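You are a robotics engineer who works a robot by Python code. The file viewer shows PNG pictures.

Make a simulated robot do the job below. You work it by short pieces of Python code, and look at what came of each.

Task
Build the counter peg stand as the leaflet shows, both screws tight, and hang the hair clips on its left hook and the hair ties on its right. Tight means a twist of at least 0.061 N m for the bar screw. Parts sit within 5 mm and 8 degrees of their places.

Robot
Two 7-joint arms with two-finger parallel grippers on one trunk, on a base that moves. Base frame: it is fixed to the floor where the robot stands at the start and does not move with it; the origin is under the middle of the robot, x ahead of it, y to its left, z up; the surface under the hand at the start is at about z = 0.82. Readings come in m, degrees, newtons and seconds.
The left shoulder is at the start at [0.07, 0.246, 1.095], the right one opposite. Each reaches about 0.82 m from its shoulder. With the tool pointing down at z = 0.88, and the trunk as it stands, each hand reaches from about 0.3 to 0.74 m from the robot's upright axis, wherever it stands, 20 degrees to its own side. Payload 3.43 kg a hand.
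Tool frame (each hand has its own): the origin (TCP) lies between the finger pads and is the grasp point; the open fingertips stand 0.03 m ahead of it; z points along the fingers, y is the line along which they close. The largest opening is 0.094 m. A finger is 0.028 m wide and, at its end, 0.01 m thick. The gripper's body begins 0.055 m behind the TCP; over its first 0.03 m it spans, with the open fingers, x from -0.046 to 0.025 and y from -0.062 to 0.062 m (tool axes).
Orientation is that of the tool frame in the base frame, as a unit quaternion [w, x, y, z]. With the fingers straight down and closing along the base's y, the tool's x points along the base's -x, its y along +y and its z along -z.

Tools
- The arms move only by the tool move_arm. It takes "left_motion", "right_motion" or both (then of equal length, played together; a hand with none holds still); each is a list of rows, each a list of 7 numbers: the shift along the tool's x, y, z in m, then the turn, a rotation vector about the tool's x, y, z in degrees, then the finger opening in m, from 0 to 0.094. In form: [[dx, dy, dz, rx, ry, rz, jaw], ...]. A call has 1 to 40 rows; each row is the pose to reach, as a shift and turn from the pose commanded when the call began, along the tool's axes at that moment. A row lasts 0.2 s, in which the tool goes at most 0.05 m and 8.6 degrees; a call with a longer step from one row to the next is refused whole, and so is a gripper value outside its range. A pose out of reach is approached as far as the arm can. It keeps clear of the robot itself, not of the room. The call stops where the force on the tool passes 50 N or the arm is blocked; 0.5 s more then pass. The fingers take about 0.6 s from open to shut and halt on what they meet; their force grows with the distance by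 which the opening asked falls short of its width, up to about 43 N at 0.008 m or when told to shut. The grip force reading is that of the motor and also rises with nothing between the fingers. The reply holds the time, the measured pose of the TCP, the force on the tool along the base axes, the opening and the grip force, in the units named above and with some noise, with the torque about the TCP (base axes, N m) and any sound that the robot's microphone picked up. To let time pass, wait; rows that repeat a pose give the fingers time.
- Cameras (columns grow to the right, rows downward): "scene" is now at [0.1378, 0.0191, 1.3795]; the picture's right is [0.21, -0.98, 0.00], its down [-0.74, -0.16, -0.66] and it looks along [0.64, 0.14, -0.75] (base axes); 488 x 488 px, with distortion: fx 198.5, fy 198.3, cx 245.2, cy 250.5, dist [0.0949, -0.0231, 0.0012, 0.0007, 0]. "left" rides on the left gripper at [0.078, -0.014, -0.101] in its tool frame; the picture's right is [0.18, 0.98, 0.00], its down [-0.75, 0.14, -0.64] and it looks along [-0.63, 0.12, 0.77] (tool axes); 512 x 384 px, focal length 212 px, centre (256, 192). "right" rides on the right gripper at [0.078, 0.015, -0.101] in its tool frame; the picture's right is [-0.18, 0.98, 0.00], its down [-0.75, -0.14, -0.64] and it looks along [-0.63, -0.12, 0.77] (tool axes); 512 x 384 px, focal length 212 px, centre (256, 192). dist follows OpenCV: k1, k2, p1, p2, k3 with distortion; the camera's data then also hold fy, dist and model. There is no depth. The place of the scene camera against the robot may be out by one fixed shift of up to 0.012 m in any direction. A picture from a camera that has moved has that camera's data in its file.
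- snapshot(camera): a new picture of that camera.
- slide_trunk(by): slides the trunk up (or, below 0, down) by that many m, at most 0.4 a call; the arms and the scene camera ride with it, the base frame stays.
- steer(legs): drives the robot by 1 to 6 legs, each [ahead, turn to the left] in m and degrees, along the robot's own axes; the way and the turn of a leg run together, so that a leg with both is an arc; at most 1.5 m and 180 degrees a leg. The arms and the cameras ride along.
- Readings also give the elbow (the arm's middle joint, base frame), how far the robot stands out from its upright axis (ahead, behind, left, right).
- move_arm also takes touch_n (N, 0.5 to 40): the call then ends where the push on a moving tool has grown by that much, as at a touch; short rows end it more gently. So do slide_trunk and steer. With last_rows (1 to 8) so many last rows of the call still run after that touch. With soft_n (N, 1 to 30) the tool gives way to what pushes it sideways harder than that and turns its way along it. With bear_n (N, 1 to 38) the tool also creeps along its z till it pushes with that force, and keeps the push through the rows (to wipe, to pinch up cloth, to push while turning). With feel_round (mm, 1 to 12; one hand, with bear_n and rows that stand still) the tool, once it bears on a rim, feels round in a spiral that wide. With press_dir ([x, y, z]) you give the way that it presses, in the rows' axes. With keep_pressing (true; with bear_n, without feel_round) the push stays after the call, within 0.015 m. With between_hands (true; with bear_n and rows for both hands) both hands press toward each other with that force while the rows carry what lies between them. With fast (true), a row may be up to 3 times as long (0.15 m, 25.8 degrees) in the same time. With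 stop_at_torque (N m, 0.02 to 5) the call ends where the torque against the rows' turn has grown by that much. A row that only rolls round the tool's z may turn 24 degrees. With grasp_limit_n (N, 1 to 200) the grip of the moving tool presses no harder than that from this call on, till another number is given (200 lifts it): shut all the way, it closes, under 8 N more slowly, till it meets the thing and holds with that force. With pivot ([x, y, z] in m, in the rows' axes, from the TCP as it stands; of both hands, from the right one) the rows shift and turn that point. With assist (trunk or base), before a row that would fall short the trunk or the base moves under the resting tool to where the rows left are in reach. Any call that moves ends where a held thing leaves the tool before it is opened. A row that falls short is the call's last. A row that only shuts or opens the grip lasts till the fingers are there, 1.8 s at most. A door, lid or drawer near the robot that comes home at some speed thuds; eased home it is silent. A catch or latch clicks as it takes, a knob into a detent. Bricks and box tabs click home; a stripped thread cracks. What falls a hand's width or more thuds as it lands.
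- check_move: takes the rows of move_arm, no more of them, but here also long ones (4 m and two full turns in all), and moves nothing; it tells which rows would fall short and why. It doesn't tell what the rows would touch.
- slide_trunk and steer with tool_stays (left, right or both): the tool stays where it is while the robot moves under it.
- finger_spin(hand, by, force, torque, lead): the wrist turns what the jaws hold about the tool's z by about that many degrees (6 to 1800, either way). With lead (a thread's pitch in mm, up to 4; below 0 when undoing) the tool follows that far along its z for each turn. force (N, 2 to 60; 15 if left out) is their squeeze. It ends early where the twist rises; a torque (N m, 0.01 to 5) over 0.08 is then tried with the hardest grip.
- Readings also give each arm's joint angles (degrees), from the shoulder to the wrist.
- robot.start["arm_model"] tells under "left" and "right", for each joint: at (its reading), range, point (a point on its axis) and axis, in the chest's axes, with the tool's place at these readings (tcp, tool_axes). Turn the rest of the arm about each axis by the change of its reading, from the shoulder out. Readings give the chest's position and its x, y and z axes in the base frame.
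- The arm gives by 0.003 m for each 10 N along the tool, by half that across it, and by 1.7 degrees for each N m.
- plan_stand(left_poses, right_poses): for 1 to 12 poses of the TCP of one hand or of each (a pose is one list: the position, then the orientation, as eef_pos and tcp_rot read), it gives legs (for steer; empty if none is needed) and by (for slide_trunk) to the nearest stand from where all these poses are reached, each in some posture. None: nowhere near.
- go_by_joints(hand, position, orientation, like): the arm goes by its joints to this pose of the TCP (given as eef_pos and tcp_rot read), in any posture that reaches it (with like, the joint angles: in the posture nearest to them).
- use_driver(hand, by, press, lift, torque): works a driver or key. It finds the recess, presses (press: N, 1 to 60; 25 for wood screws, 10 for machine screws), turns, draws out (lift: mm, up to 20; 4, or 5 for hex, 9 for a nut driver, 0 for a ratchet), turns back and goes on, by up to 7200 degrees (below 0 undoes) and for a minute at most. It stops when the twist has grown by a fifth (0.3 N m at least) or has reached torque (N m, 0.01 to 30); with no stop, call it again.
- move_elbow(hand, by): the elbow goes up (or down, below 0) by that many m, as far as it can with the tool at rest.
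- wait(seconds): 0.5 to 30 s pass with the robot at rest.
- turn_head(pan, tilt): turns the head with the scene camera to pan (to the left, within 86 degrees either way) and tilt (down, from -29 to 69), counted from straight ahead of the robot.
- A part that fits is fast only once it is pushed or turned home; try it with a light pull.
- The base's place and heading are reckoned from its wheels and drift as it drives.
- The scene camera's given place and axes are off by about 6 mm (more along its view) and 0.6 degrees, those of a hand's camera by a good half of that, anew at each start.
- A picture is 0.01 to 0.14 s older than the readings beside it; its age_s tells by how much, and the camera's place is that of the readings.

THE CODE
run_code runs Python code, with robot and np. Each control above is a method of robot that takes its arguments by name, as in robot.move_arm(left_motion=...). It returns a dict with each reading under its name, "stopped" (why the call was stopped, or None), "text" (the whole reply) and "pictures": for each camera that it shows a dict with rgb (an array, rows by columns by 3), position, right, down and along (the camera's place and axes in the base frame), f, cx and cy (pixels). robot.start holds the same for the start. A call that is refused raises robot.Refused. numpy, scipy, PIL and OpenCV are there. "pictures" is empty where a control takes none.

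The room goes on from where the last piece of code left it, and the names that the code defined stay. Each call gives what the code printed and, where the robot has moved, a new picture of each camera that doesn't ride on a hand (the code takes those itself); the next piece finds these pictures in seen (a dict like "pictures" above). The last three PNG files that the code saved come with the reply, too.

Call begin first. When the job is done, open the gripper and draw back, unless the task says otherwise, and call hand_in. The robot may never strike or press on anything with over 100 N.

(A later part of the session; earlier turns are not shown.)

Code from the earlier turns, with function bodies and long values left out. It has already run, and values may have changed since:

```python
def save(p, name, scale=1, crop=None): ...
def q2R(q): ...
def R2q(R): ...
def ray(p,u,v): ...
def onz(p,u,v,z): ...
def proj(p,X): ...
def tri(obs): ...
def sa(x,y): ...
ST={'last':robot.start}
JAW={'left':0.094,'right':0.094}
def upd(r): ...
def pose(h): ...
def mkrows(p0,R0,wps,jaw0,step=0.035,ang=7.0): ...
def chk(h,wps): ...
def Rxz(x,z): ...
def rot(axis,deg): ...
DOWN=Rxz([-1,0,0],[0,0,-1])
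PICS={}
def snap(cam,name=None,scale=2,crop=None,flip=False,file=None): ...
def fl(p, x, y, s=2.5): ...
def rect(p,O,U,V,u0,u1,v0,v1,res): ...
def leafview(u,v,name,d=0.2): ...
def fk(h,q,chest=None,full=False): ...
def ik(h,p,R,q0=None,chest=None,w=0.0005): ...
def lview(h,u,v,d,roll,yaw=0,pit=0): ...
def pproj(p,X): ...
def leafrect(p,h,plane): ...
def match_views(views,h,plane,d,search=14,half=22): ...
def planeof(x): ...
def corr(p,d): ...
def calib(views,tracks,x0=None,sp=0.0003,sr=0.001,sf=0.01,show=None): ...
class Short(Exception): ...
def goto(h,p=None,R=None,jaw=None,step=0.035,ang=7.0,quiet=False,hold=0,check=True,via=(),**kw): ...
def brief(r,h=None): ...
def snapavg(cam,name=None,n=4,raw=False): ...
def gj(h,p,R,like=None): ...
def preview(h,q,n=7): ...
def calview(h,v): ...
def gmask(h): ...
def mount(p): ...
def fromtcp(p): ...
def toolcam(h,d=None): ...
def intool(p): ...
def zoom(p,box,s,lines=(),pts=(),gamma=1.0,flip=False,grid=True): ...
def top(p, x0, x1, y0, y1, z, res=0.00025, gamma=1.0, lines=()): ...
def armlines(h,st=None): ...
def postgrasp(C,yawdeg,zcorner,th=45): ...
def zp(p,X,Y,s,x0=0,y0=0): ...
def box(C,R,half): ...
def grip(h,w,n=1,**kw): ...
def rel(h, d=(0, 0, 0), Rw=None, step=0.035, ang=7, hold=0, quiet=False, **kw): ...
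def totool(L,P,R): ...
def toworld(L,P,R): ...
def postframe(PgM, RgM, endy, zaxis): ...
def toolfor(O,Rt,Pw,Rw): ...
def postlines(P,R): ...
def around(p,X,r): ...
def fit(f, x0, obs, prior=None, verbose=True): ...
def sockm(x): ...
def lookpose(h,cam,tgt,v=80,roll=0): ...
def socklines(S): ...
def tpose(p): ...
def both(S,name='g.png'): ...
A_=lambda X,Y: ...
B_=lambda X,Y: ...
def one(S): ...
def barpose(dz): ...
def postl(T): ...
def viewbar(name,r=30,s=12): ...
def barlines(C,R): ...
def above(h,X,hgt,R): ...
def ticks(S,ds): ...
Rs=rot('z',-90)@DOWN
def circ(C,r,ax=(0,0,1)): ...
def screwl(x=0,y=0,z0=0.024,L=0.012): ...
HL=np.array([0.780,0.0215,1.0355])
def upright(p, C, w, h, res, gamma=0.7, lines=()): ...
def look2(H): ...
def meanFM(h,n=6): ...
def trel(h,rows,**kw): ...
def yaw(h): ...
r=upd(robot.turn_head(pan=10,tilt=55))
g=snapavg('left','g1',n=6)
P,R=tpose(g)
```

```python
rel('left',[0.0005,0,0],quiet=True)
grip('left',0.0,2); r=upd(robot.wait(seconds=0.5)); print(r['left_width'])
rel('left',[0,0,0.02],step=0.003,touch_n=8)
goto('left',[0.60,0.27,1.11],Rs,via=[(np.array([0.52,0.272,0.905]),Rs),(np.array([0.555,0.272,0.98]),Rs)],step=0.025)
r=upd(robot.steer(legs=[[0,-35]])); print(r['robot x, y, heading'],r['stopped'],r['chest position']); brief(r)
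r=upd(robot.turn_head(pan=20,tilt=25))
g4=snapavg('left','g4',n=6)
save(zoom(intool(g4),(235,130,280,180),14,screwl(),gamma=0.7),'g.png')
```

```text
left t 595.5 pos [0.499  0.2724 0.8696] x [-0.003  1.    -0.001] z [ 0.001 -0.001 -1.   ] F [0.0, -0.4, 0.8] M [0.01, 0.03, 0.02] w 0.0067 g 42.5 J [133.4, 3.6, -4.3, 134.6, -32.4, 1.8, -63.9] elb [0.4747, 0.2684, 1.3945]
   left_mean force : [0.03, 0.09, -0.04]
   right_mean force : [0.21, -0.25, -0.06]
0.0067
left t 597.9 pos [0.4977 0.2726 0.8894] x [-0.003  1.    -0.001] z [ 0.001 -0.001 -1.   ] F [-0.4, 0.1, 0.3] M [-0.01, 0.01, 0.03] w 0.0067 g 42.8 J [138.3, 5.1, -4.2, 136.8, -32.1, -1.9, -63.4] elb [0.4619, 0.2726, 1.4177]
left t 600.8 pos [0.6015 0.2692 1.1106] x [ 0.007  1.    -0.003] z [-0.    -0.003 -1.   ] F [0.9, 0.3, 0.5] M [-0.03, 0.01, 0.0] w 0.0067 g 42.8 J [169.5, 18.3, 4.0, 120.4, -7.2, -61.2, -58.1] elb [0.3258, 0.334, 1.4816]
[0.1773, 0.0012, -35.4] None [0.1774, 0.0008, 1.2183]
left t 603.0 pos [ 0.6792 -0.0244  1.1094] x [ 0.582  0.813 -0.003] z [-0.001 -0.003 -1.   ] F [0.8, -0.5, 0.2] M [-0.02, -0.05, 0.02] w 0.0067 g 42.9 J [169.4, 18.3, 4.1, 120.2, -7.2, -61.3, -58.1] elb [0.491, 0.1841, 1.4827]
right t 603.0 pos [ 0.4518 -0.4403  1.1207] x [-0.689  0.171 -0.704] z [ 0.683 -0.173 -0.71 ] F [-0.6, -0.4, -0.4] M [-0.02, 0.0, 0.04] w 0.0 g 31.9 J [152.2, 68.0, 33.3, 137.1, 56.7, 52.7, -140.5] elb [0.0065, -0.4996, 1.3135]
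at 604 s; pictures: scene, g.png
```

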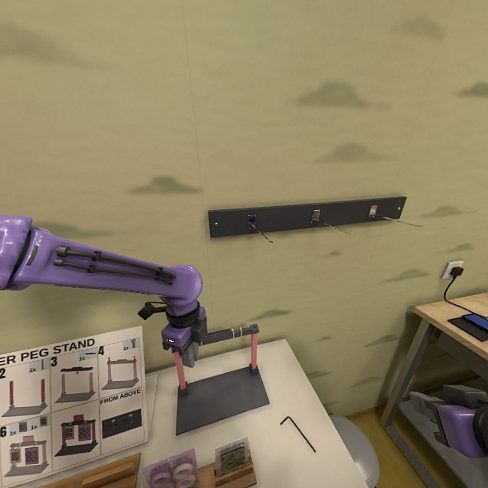

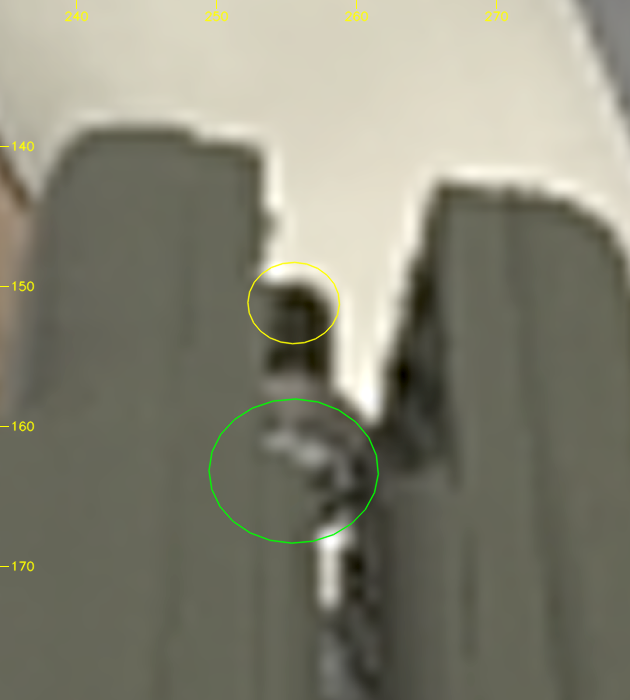

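```python
goto('left',[0.725,-0.12,1.083],Rs,step=0.025)
Pr,Rr=lookpose('right',np.array([0.50,-0.50,1.335]),[0.76,-0.20,1.335],v=70); print(Pr,Rr[:,2])
chk('right',[([0.56,-0.42,1.2],rot('z',20)@rot('y',-60)@DOWN),(Pr,Rr)]);
```

```text
left t 606.2 pos [ 0.7245 -0.1196  1.0845] x [ 0.001  1.    -0.003] z [-0.003 -0.003 -1.   ] F [0.7, -0.3, -0.4] M [0.02, 0.01, -0.01] w 0.0067 g 43.1 J [150.7, 3.3, 6.7, 99.1, 8.8, -61.1, -29.4] elb [0.5207, 0.0761, 1.4552]
[ 0.5853 -0.4228  1.3895] [ 0.6174  0.7672 -0.174 ]
right hand would fall short: row 2, 3, 4 (row 2: joint 7 at its end (1 is at the shoulder); short by 0.049 m and 13.0 degrees; another posture of the arm reaches the last pose; with assist the robot looks for a place from which the rows are in reach)
at 606 s; pictures: scene
```

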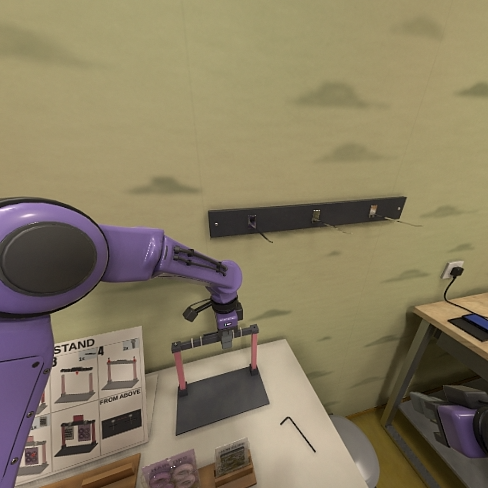

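```python
def okpath(h,wps):
    p0,R0=pose(h); rows=mkrows(p0,R0,[(p,R,JAW[h]) for p,R in wps],JAW[h],0.05,8)
    if len(rows)>40: return 'long'
    return robot.check_move(**{h+'_motion':rows})['text'][:130]
for roll in (0,-45,-90,45,90):
    Pr,Rr=lookpose('right',np.array([0.50,-0.50,1.335]),[0.76,-0.20,1.335],v=70,roll=roll)
    print(roll,Pr,okpath('right',[(Pr,Rr)]),'|',okpath('right',[([0.58,-0.42,1.12],Rr),(Pr,Rr)]))
```

```text
0 [ 0.5853 -0.4228  1.3895] right hand would fall short: row 3, 4, 5, 6, 7, 8, 9, 10 (row 3: joint 7 at its end (1 is at the shoulder); short by 0.008 m and 2 | every row is in reach
-45 [ 0.5531 -0.3948  1.3834] right hand would fall short: row 5, 6, 7, 8, 9, 10, 11, 12 (row 5: joint 1, 7 at its end (1 is at the shoulder); short by 0.02 m a | every row is in reach
-90 [ 0.5336 -0.378   1.3489] every row is in reach | every row is in reach
45 [ 0.6114 -0.4453  1.3637] right hand would fall short: row 3, 4, 5, 6, 7, 8, 9, 10 (row 3: joint 7 at its end (1 is at the shoulder); short by 0.007 m and 2 | right hand would fall short: row 4, 5, 6, 7, 8, 9, 10, 11, 12, 13, 14, 15 (row 4: joint 7 at its end (1 is at the shoulder); short
90 [ 0.616  -0.4494  1.3211] right hand would fall short: row 5, 6, 7, 8, 9, 10, 11, 12 (row 5: joint 7 at its end (1 is at the shoulder); short by 0.017 m and | right hand would fall short: row 6, 7, 8, 9, 10, 11, 12, 13, 14, 15, 16, 17 (row 6: joint 7 at its end (1 is at the shoulder); sho
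at 606 s; pictures: scene
```

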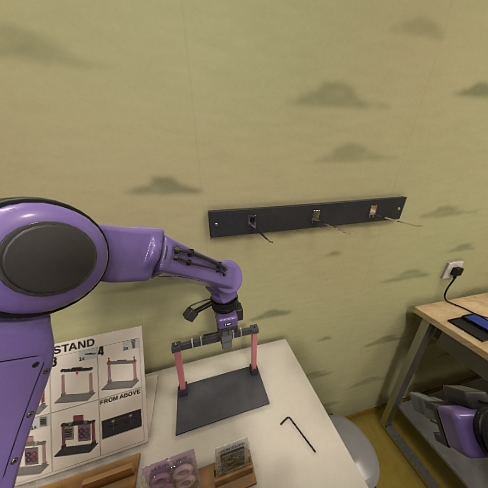

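```python
Pr,Rr=lookpose('right',np.array([0.50,-0.50,1.335]),[0.76,-0.20,1.335],v=70)
goto('right',Pr,Rr,via=[(np.array([0.58,-0.42,1.12]),Rr)],hold=1)
o=snapavg('right','wh1')
save(upright(o,[0.76,-0.20,1.33],0.16,0.08,0.00025,gamma=0.8),'g.png')
```

```text
right t 611.4 pos [ 0.5852 -0.4219  1.3897] x [-0.109 -0.134 -0.985] z [ 0.615  0.769 -0.173] F [-0.6, -0.1, -0.1] M [0.0, -0.01, 0.02] w 0.0 g 31.9 J [145.9, 28.2, 29.9, 72.6, 66.2, -83.1, -66.0] elb [0.1545, -0.4397, 1.4198]
at 611 s; pictures: scene, g.png
```

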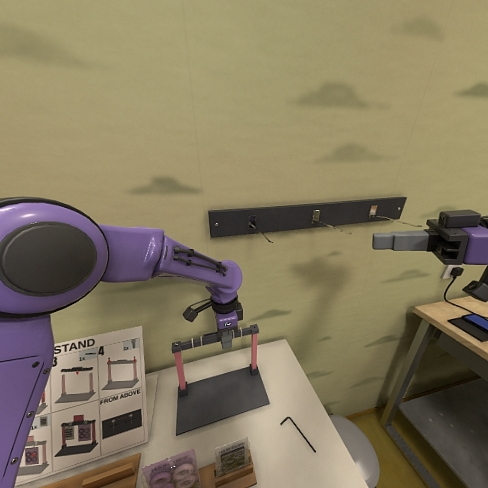

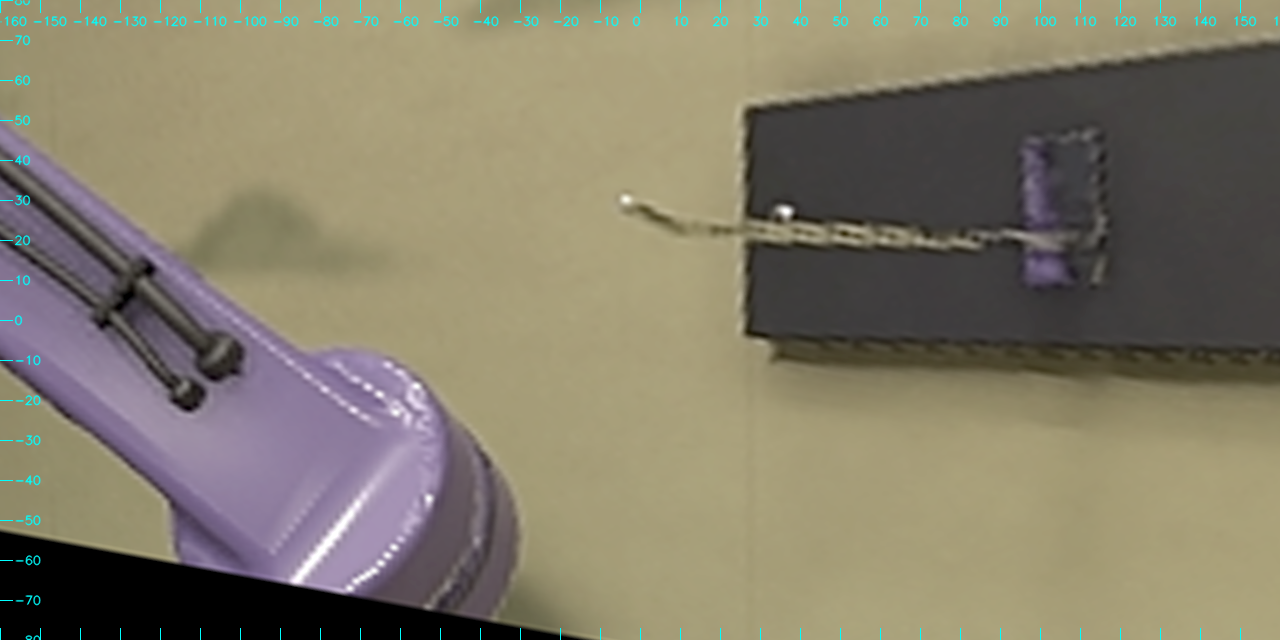

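```python
HR=np.array([0.782,-0.2195,1.0355])
goto('left',[0.755,-0.205,1.084],Rs,step=0.015,quiet=True)
o1=snapavg('right','wh2')
goto('left',HR+[0,-0.016,0.049],Rs,step=0.008,hold=2)
o=snapavg('right','wh3')
save(np.vstack([upright(q,[0.76,-0.20,1.33],0.16,0.06,0.00033,gamma=0.8) for q in(o1,o)]),'o.png')
g=snapavg('left','g1',n=6)
save(zoom(g,(220,100,290,170),12,[circ(HR,0.0031)],gamma=0.7),'g.png')
```

```text
left t 615.0 pos [ 0.7801 -0.2357  1.0849] x [-0.006  1.    -0.001] z [ 0.004 -0.001 -1.   ] F [0.2, -0.4, 0.2] M [0.0, -0.03, 0.02] w 0.0067 g 43.1 J [128.4, -4.0, 10.8, 60.8, 16.1, -79.9, -19.4] elb [0.5616, -0.0038, 1.3737]
   left_mean force : [0.34, -0.05, 0.18]
   right_mean force : [0.35, 0.21, -0.22]
at 615 s; pictures: scene, o.png, g.png
```

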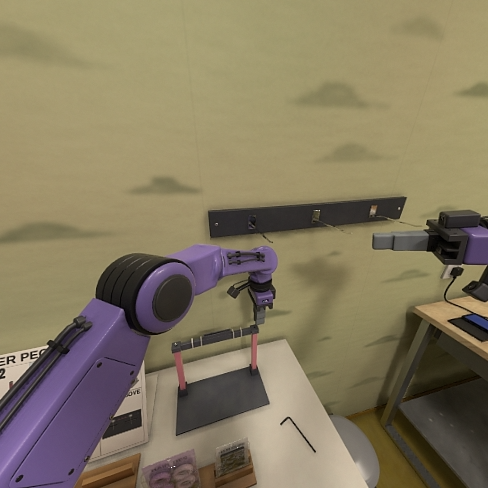

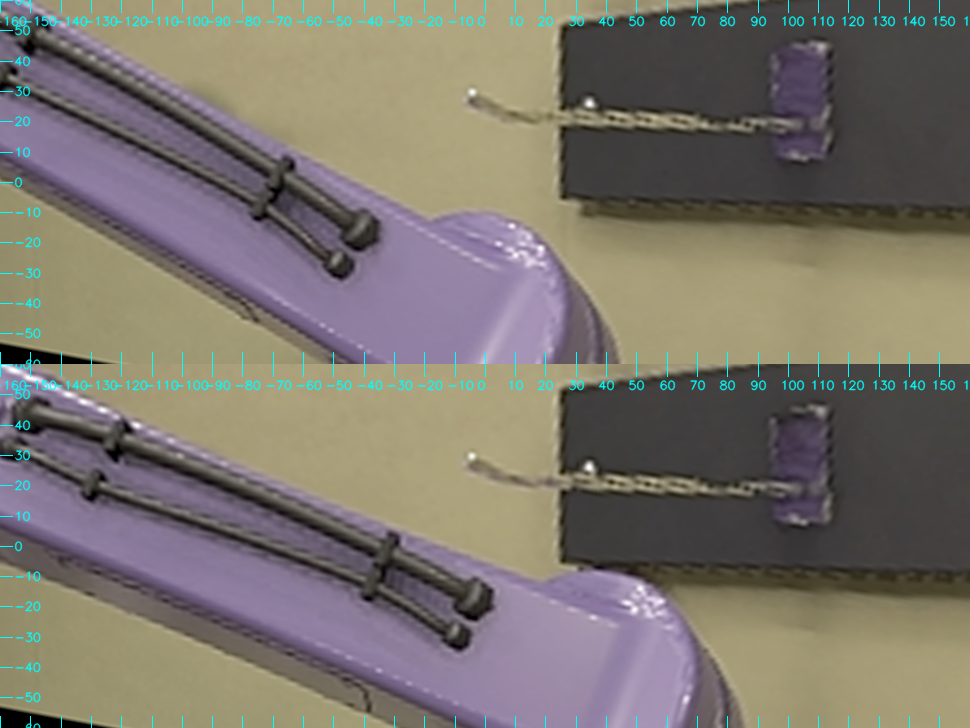

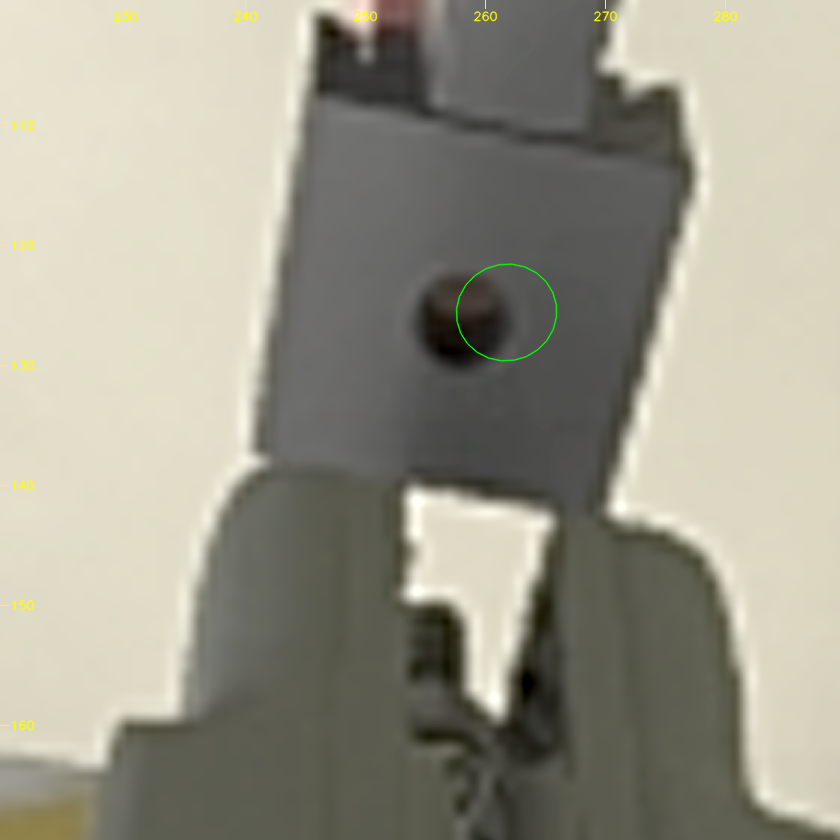

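```python
g=PICS['g1']; P,R=tpose(g); HR=onz(g,258.0,126.2,1.0355); d=HR-P; print(HR,'hole rel TCP',d*1e3)
rel('left',[d[0],d[1]-0.0005,-0.003],step=0.01,hold=1)
Pr,Rr=lookpose('right',np.array([0.53,-0.29,1.06]),HR+[0,0,0.005],v=60)
P,R=pose('right')
goto('right',Pr,Rr,via=[(np.array([0.585,-0.42,1.14]),R)],hold=2)
look2(HR)
```

```text
[ 0.7794 -0.2205  1.0355] hole rel TCP [ -0.9323  16.5    -48.8083]
left t 616.1 pos [ 0.7804 -0.2193  1.0823] x [-0.003  1.    -0.001] z [ 0.007 -0.001 -1.   ] F [0.9, 0.0, -0.7] M [-0.03, 0.03, -0.02] w 0.0067 g 43.2 J [130.8, -2.6, 10.2, 65.7, 14.8, -76.8, -21.3] elb [0.5554, 0.0112, 1.3827]
right t 619.6 pos [ 0.6461 -0.2734  1.1091] x [-0.206 -0.068 -0.976] z [ 0.933  0.288 -0.217] F [0.2, -0.3, 0.4] M [0.01, 0.01, 0.01] w 0.0 g 31.5 J [134.9, 8.6, 30.2, 113.7, 153.0, -46.9, -173.0] elb [0.2582, -0.396, 1.4011]
   left_mean force : [-0.21, -0.11, -0.51]
   right_mean force : [0.17, -0.79, 0.05]
at 620 s; pictures: scene, g.png
```

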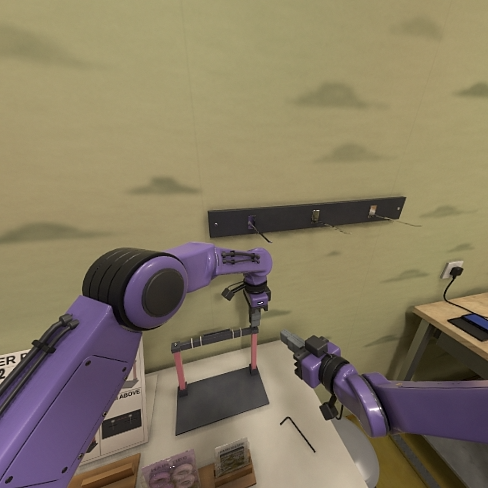

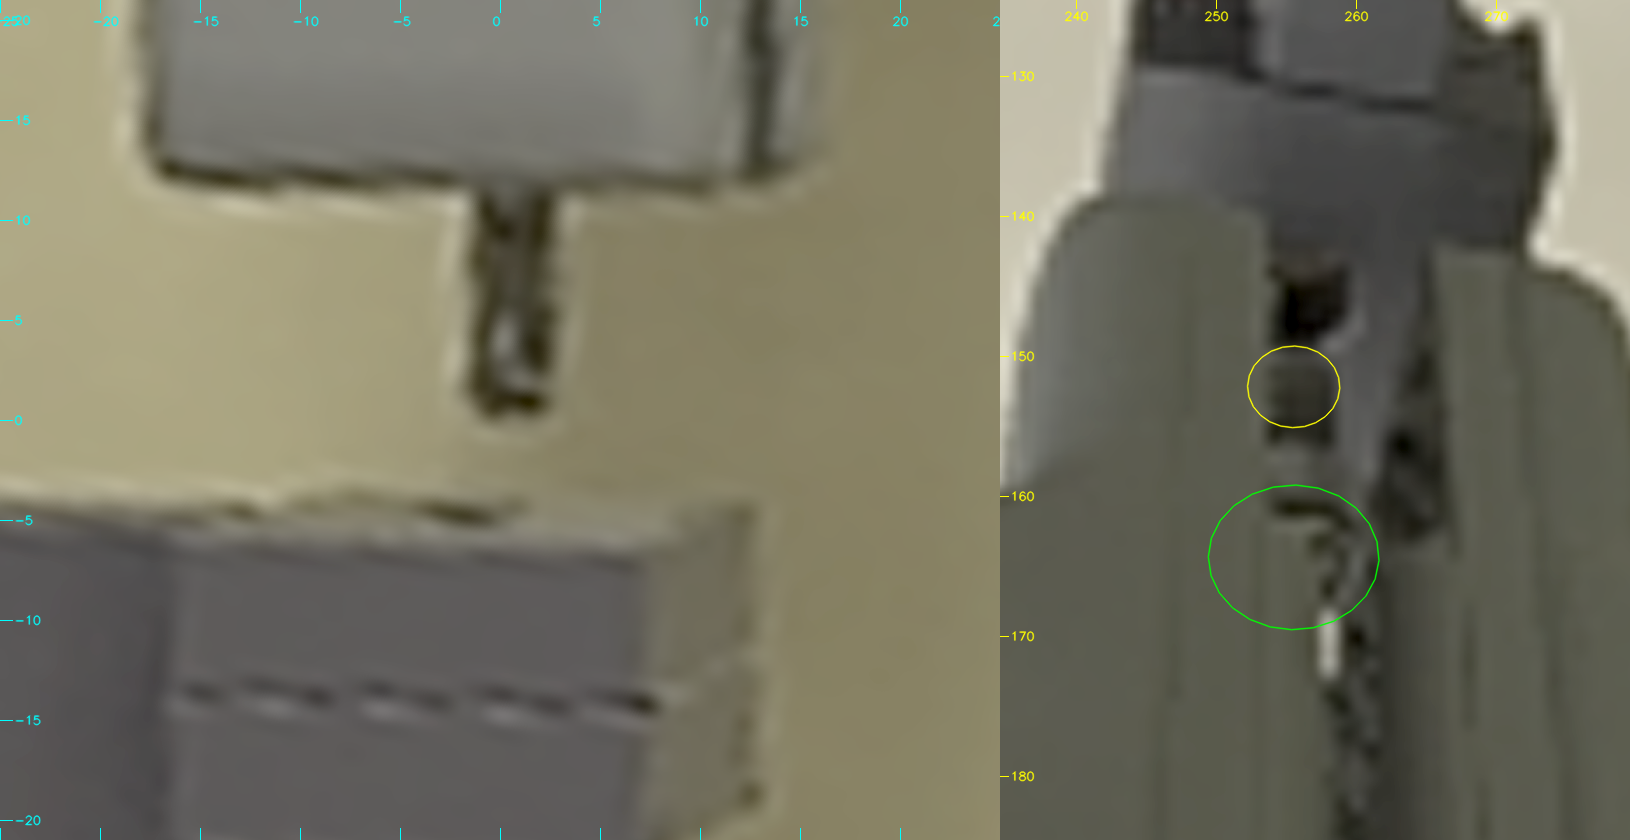

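```python
rel('left',[0.0001,0.0016,-0.0025],quiet=True,hold=1)
r=rel('left',[0,0,-0.0115],step=0.001,touch_n=3,hold=2)
look2(HR)
```

```text
left t 623.4 pos [ 0.7809 -0.2185  1.0679] x [-0.006  1.    -0.004] z [ 0.007 -0.004 -1.   ] F [-0.2, 0.2, 0.6] M [0.0, 0.01, 0.03] w 0.0067 g 43.0 J [129.9, -2.6, 10.0, 66.5, 14.1, -74.6, -22.1] elb [0.5612, 0.0073, 1.38]
   left_mean force : [0.5, -0.26, -0.34]
   right_mean force : [-0.57, -0.04, -0.43]
at 623 s; pictures: scene, g.png
```

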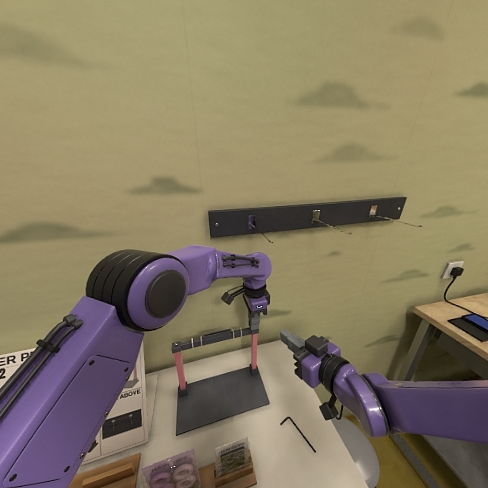

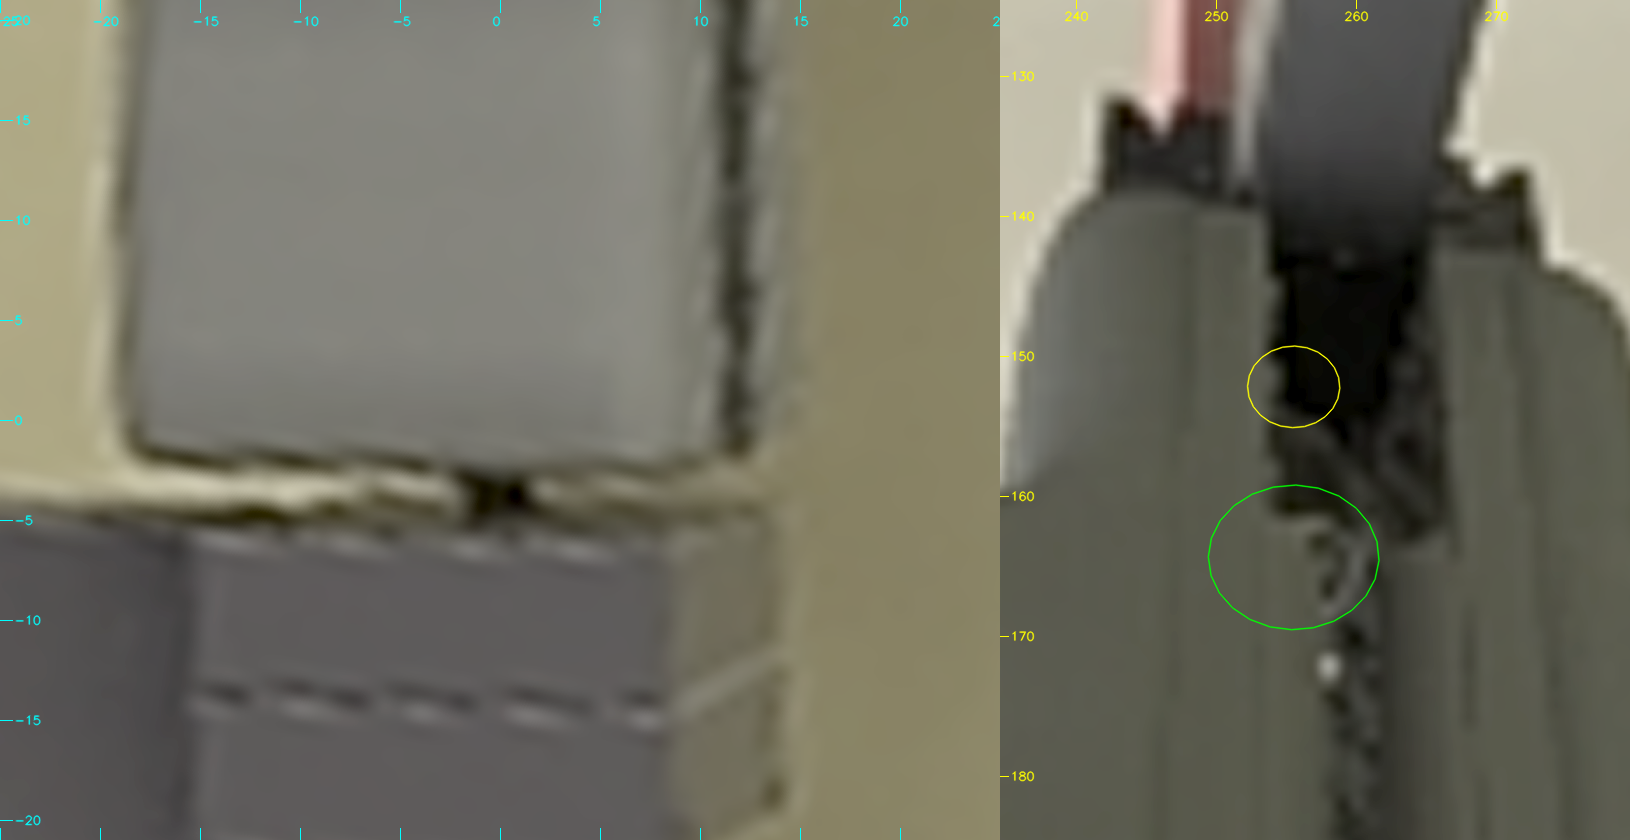

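```python
r=rel('left',[0,0,-0.0018],step=0.001,touch_n=3,hold=2)
grip('left',0.02,2)
rel('left',[0,0,0.011],step=0.004,hold=1,quiet=True)
look2(HR)
```

```text
left t 624.4 pos [ 0.7812 -0.2189  1.0663] x [-0.004  1.    -0.004] z [ 0.004 -0.004 -1.   ] F [-0.5, -0.3, 0.8] M [0.02, 0.04, 0.02] w 0.0067 g 42.8 J [129.6, -2.6, 10.0, 66.5, 14.0, -74.4, -22.2] elb [0.56, 0.007, 1.3801]
   left_mean force : [0.19, -0.02, 0.15]
   right_mean force : [-0.19, -0.15, -0.13]
left t 625.2 pos [ 0.7814 -0.219   1.0661] x [-0.004  1.    -0.004] z [ 0.004 -0.004 -1.   ] F [-0.5, 0.0, -0.1] M [-0.01, 0.0, -0.01] w 0.0197 g 0.1 J [129.6, -2.6, 10.0, 66.4, 14.0, -74.4, -22.2] elb [0.5622, 0.01, 1.3808]
   left_mean force : [0.03, -0.1, -0.21]
   right_mean force : [-0.17, -0.02, 0.19]
at 626 s; pictures: scene, g.png
```

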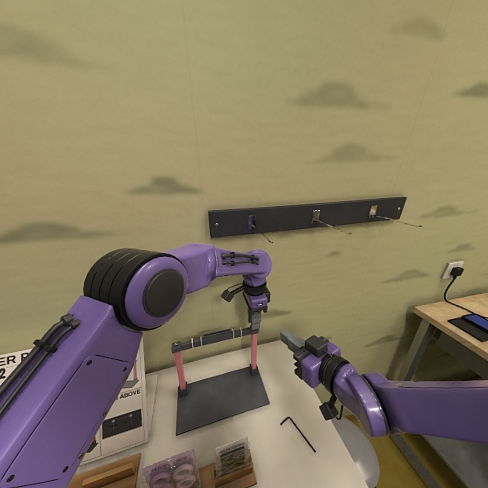

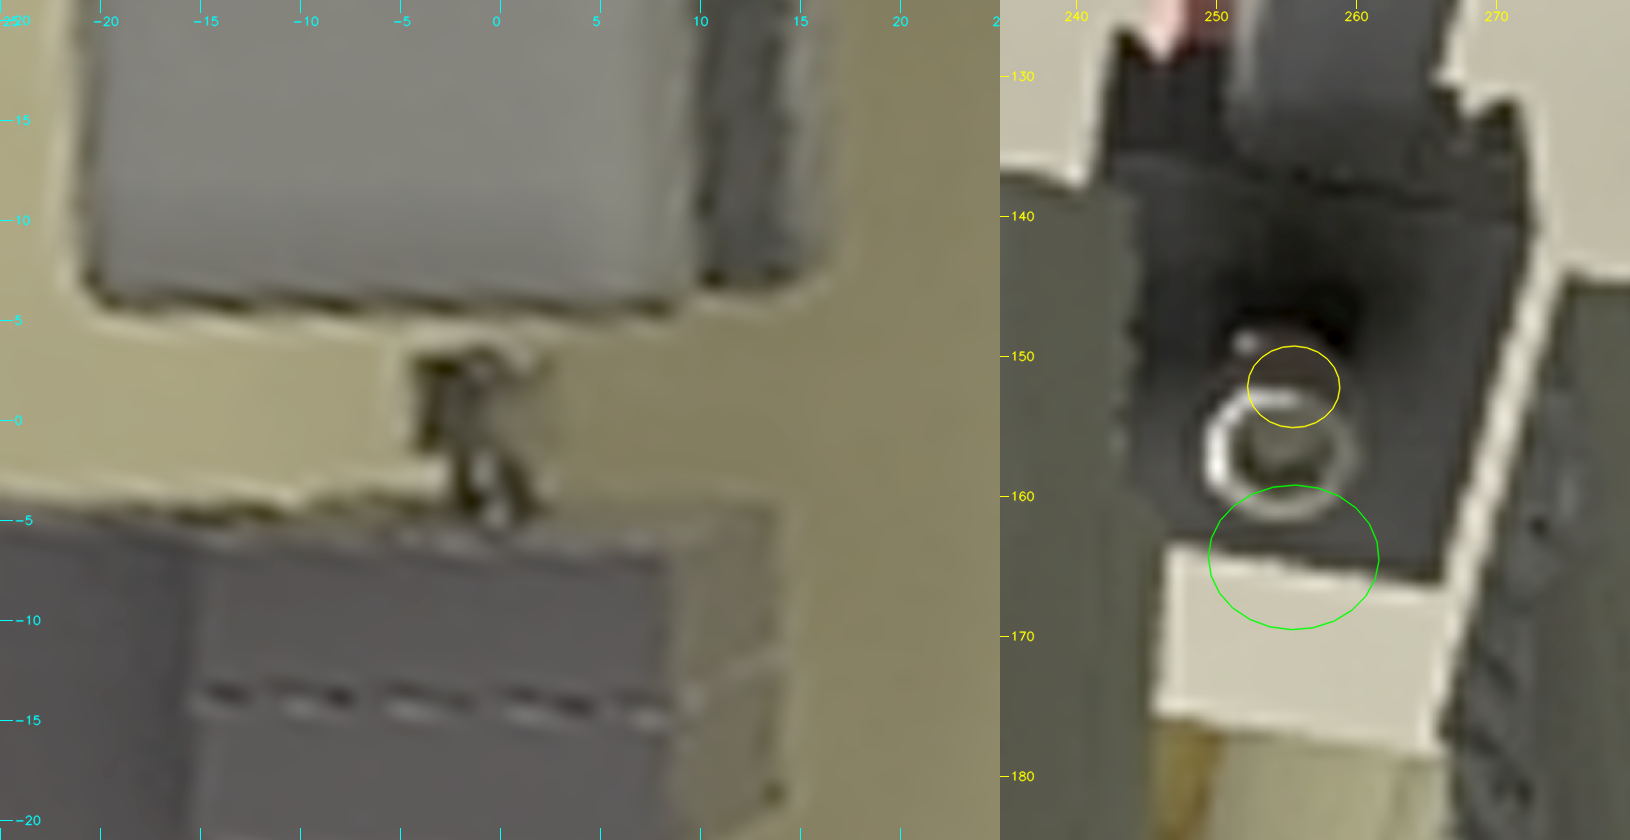

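```python
P,R=pose('right')
goto('right',P+[-0.03,-0.03,-0.005],rot('z',8)@R@rot('z',-10),quiet=False)
rel('left',[-0.0007,-0.0002,-0.0072],step=0.003,touch_n=3,hold=1)
grip('left',0.013,1)
r=upd(robot.finger_spin(hand='left',by=1080,force=15,lead=0.7)); brief(r,'left'); JAW['left']=r['left_width']
look2(HR)
```

```text
right t 627.5 pos [ 0.6155 -0.3042  1.1046] x [-0.119 -0.249 -0.961] z [ 0.884  0.415 -0.217] F [-0.3, 0.1, 0.2] M [-0.01, 0.03, 0.03] w 0.0 g 31.8 J [138.7, 7.7, 19.4, 114.5, 133.3, -55.1, -161.9] elb [0.2495, -0.3889, 1.4197]
left t 628.5 pos [ 0.7796 -0.2199  1.0708] x [-0.004  1.    -0.004] z [ 0.004 -0.004 -1.   ] F [0.7, -0.7, 0.1] M [-0.02, -0.04, 0.02] w 0.0197 g 0.0 J [130.0, -2.6, 10.1, 66.4, 14.2, -75.0, -22.0] elb [0.5592, 0.0075, 1.3801]
left t 629.1 pos [ 0.7797 -0.2199  1.0704] x [-0.004  1.    -0.004] z [ 0.004 -0.004 -1.   ] F [0.8, 0.1, 0.5] M [0.01, 0.01, 0.0] w 0.0124 g 0.1 J [129.9, -2.6, 10.1, 66.4, 14.2, -75.0, -22.0] elb [0.5618, 0.0086, 1.3815]
   left_mean force : [-0.14, -0.31, 0.2]
   right_mean force : [0.44, 0.02, 0.37]
left t 693.4 pos [ 0.7802 -0.2205  1.069 ] x [0.006 1.    0.004] z [ 0.007  0.004 -1.   ] F [-0.3, -0.4, 0.6] M [0.0, 0.03, 0.0] w 0.0142 g 0.1 J [129.7, -3.2, 9.7, 66.0, 14.6, -75.4, -22.4] elb [0.5614, 0.0066, 1.3791]
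   left_mean force : [0.12, -0.06, -0.03]
   right_mean force : [-0.05, 0.02, 0.2]
   fingers rolled : 1080.0
   strokes : 8
at 693 s; pictures: scene, g.png
```

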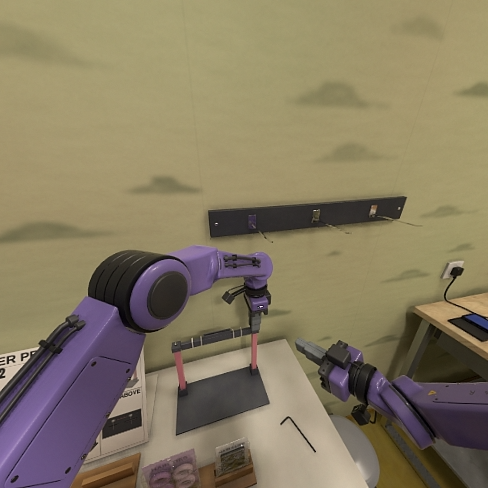

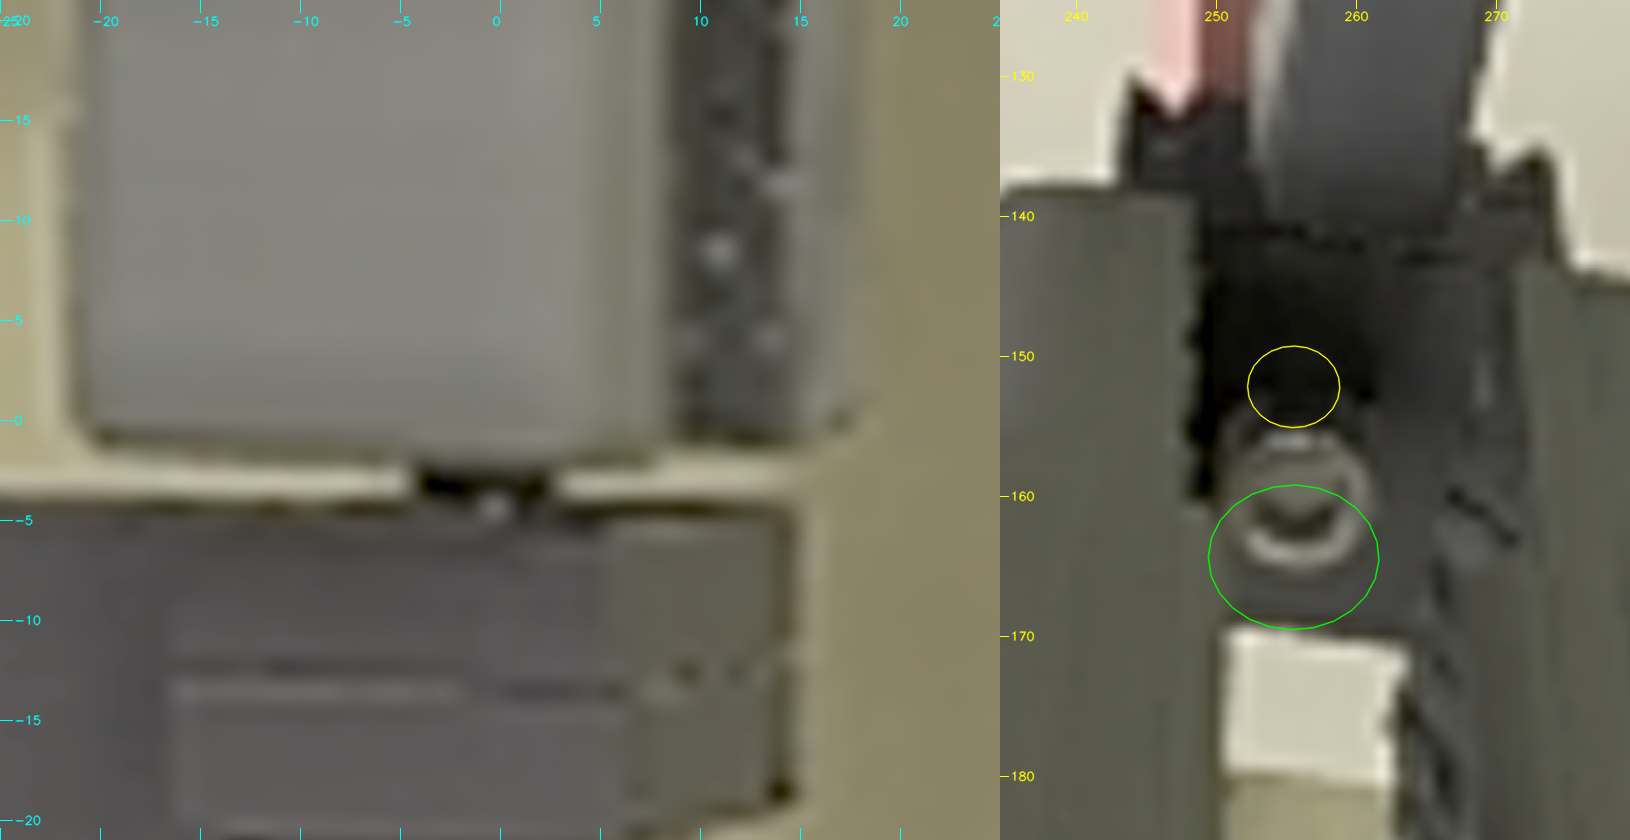

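```python
rel('left',[0,0.0002,-0.0007],quiet=True)
r=upd(robot.finger_spin(hand='left',by=900,force=15,lead=0.7,torque=0.11)); brief(r,'left'); JAW['left']=r['left_width']
P,R=pose('left'); goto('left',P,Rs,quiet=True,hold=1)
look2(HR)
```

```text
left t 734.1 pos [ 0.7779 -0.2207  1.0675] x [0.777 0.63  0.016] z [ 0.014  0.007 -1.   ] F [0.4, -0.1, 0.1] M [-0.01, 0.0, -0.05] w 0.0132 g 0.0 J [128.3, 3.2, 19.2, 66.4, 1.8, -76.5, -65.8] elb [0.5809, 0.0272, 1.3735]
STOPPED: it turns too hard, or the strokes slip, at about 0.10 N m
   left_mean force : [-0.03, 0.12, -0.09]
   right_mean force : [-0.31, 0.16, 0.03]
   fingers rolled : 392.0
   strokes : 6
at 736 s; pictures: scene, g.png
```

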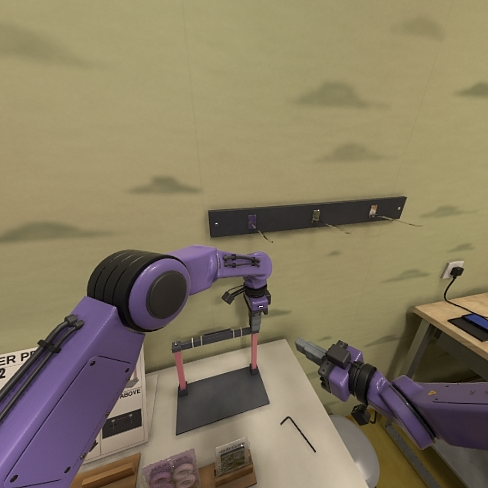

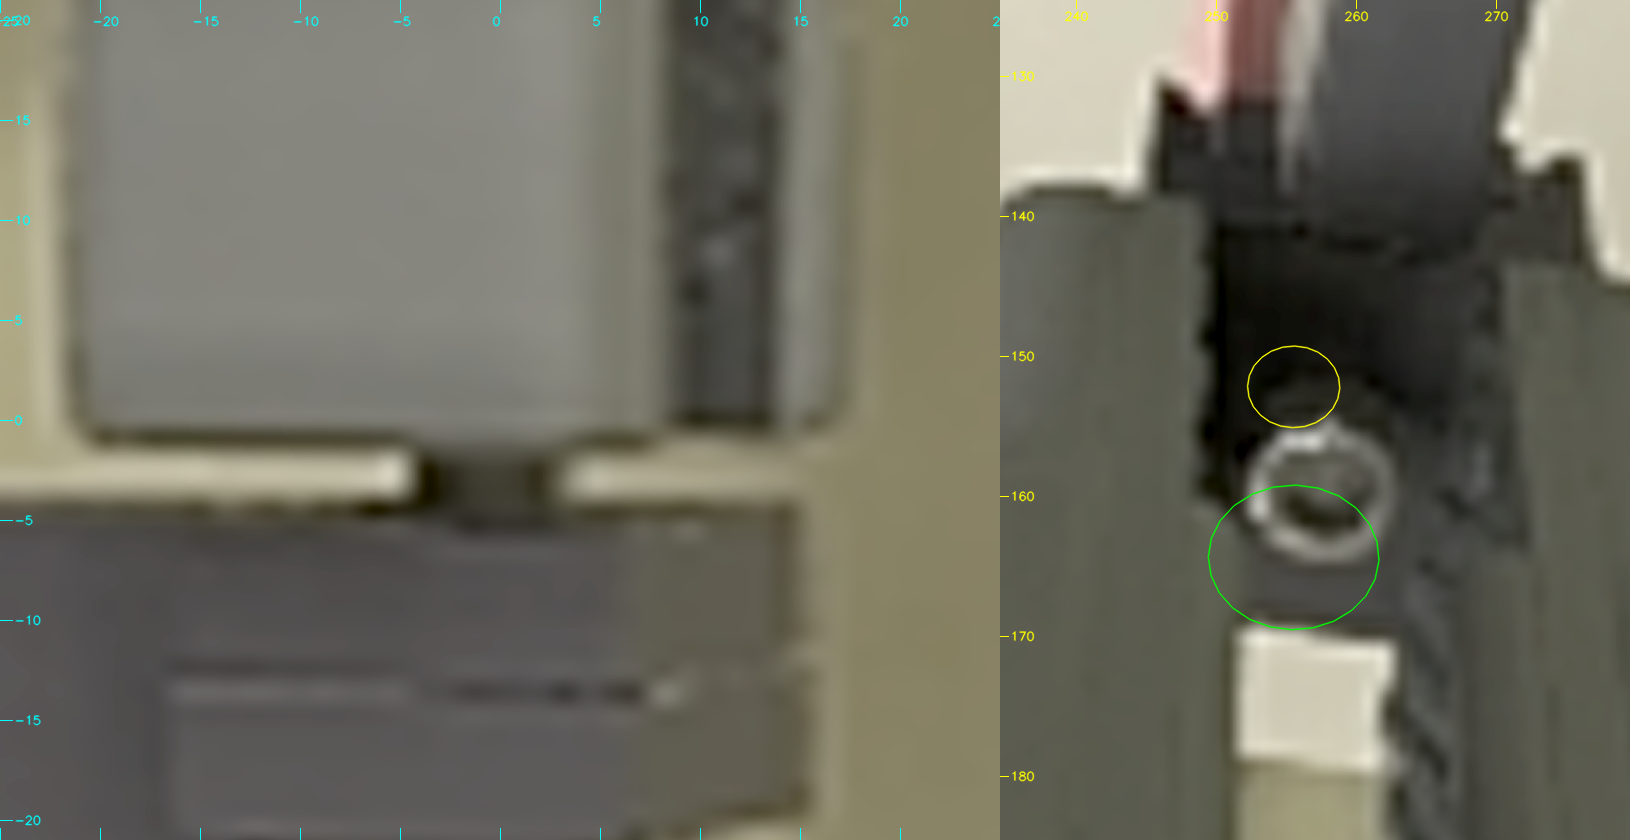

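```python
rel('left',[0.0013,0.0,-0.0022],step=0.001,touch_n=3,hold=1)
r=upd(robot.finger_spin(hand='left',by=240,force=40,torque=0.15)); brief(r,'left'); JAW['left']=r['left_width']
P,R=pose('left'); goto('left',P,Rs,quiet=True,hold=1)
look2(HR)
```

```text
left t 737.4 pos [ 0.78   -0.2214  1.0666] x [0. 1. 0.] z [-0.003  0.    -1.   ] F [0.5, -0.8, -1.1] M [0.02, 0.01, -0.01] w 0.0132 g 0.0 J [129.3, -3.0, 9.7, 65.6, 15.1, -75.5, -22.3] elb [0.5601, 0.006, 1.3757]
left t 756.6 pos [ 0.7807 -0.2215  1.0671] x [0.863 0.506 0.001] z [-0.001  0.002 -1.   ] F [0.1, -0.2, 1.4] M [-0.01, 0.0, 0.03] w 0.0142 g 0.1 J [127.0, 4.8, 21.4, 65.2, 0.4, -78.1, -73.5] elb [0.5845, 0.0256, 1.37]
   left_mean force : [-0.11, 0.14, -0.04]
   right_mean force : [-0.05, -0.05, -0.04]
   fingers rolled : 240.0
   strokes : 3
at 759 s; pictures: scene, g.png
```

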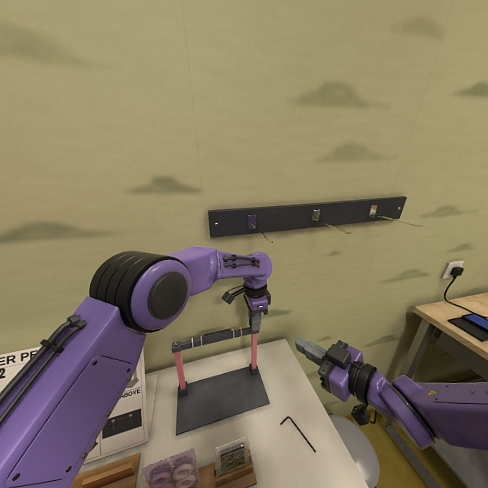

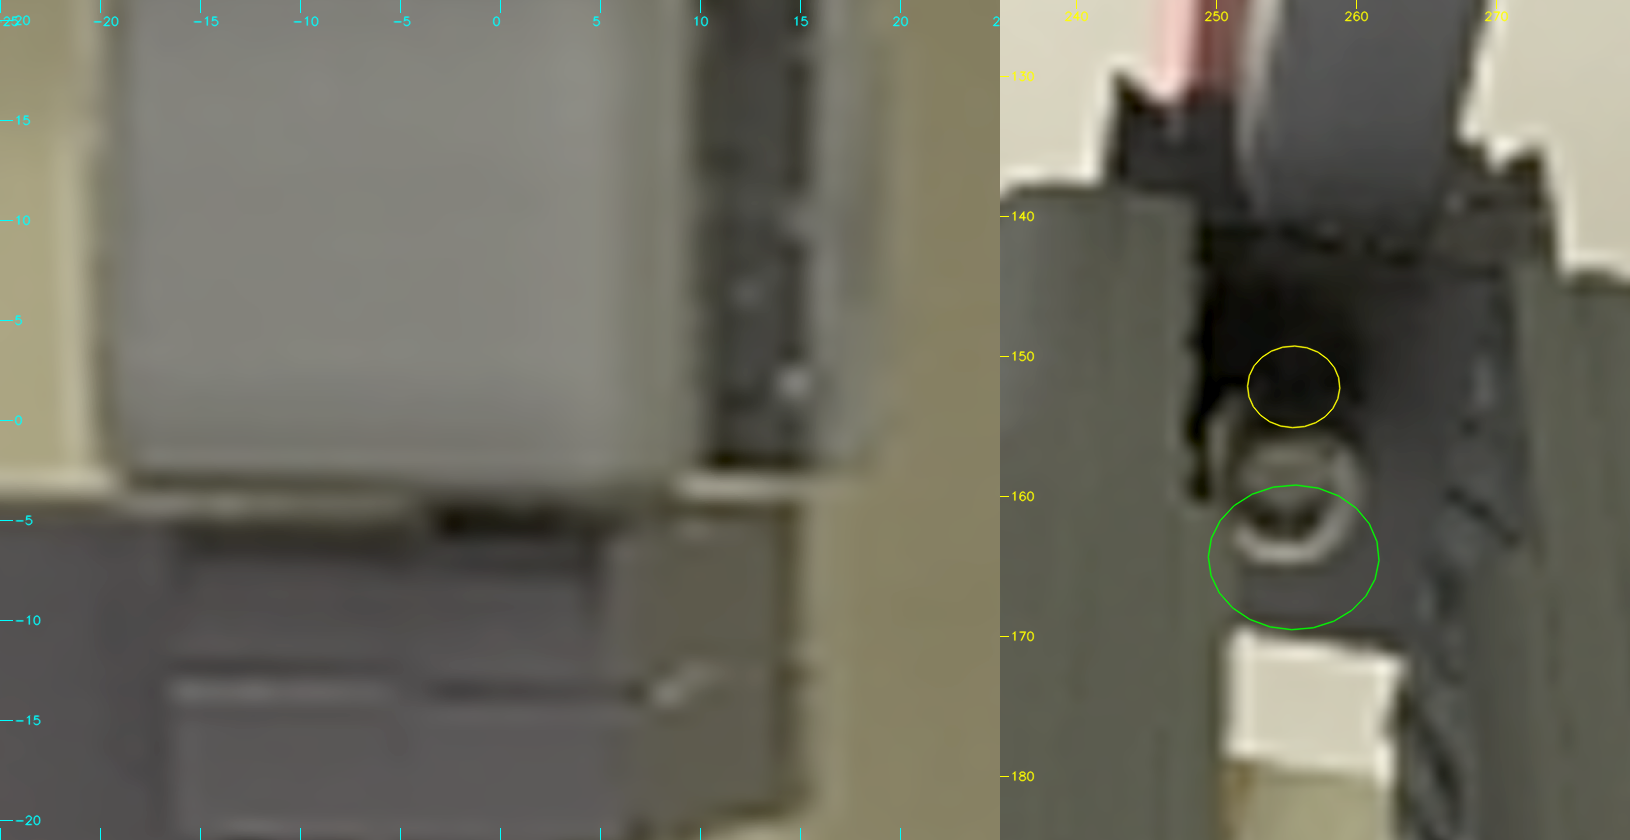

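```python
rel('left',[-0.0002,0.001,0],quiet=True)
print('open',meanFM('left',8))
grip('left',0.0,2)
for i in range(13):
    trel('left',[[0,0,0,0,0,2.5],[0,0,0,0,0,5]])
    F,M=meanFM('left',8); print(round(yaw('left'),1),F,M,ST['last']['left_width'])
    if abs(M[2])>0.12: break
```

```text
open (array([-0.0488, -0.0175,  0.0975]), array([ 0.01  , -0.0037,  0.0025]))
left t 764.8 pos [ 0.7797 -0.2197  1.0674] x [-0.     1.    -0.003] z [-0.003 -0.003 -1.   ] F [0.0, -1.7, -0.4] M [-0.07, -0.04, 0.04] w 0.0069 g 43.0 J [129.5, -2.8, 9.8, 65.9, 14.9, -75.4, -22.6] elb [0.5631, 0.0057, 1.3781]
   left_mean force : [-0.26, -0.99, -0.01]
   right_mean force : [-0.12, 0.3, -0.2]
85.2 [-0.1062 -0.2475 -0.0475] [-0.0137  0.0275  0.0388] 0.0065
80.2 [ 0.0137 -0.4175  0.025 ] [-0.0137  0.0062  0.0563] 0.0066
74.9 [ 0.295 -0.315  0.065] [-0.0187 -0.04    0.0475] 0.0067
70.2 [ 0.5413 -0.0025 -0.0513] [-0.0088 -0.0375  0.0575] 0.0067
65.1 [ 0.51   -0.195  -0.0225] [-0.02   -0.0488  0.0538] 0.0067
60.1 [ 0.5288 -0.2325 -0.0038] [-0.005  -0.0275  0.05  ] 0.0071
55.2 [ 0.375  -0.1688 -0.1263] [-0.0088 -0.0175  0.0437] 0.0071
49.9 [ 0.4    -0.2975 -0.045 ] [ 0.0025 -0.005   0.0338] 0.007
44.8 [ 0.3938 -0.1625  0.0488] [-0.0112 -0.0225  0.0288] 0.007
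39.9 [0.2025 0.125  0.0388] [-0.0037  0.0175  0.035 ] 0.007
35.1 [ 0.7213 -0.4388  0.065 ] [-0.0188 -0.03    0.0525] 0.0067
29.8 [ 0.67   -0.5537  0.0162] [-0.0238 -0.03    0.0487] 0.0066
25.1 [ 0.695  -0.26   -0.0525] [-0.0163 -0.0237  0.055 ] 0.0066
at 829 s; pictures: scene
```

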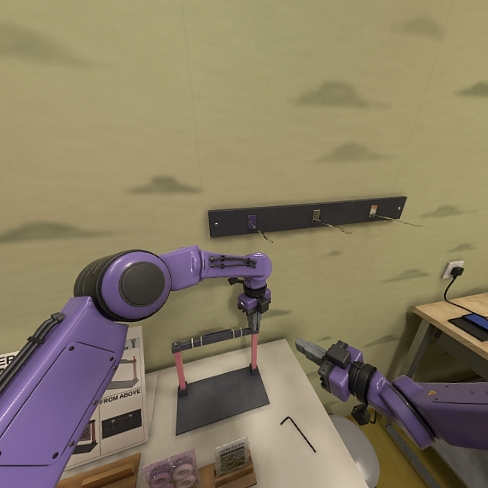

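```python
def turn(h,deg,per,thr,**kw):
    y0=yaw(h); n=int(abs(deg)/per)
    r=upd(robot.move_arm(**{h+'_motion':[[0,0,0,0,0,float(np.sign(deg)*per*(i+1)),float(JAW[h])] for i in range(n)]},**({'stop_at_torque':thr} if thr else {}),**kw))
    ex={k:r[k] for k in r if k not in robot.start and 'joints allow' not in k and 'mean force' not in k and 'stopped in' not in k}
    print('thr',thr,'turned',round((y0-yaw(h)+180)%360-180,1),'of',deg,'tripped' if r['stopped'] else 'no trip','Mz',r[h+'_moment'][2],'w',r[h+'_width'],ex or '')
    return r
def qgrip(h,w):
    JAW[h]=w; return upd(robot.move_arm(**{h+'_motion':[[0,0,0,0,0,0,float(w)]]}))
qgrip('left',0.02)
PS=pose('left')[0]
goto('left',PS,Rs,quiet=True)
for thr in (0.02,0.03,0.04):
    turn('left',60,6,thr); goto('left',PS,Rs,quiet=True)
```

```text
thr 0.02 turned 59.9 of 60 no trip Mz 0.03 w 0.0207 
thr 0.03 turned 60.0 of 60 no trip Mz 0.0 w 0.0207 
thr 0.04 turned 59.9 of 60 no trip Mz 0.03 w 0.0207
at 847 s; pictures: scene
```

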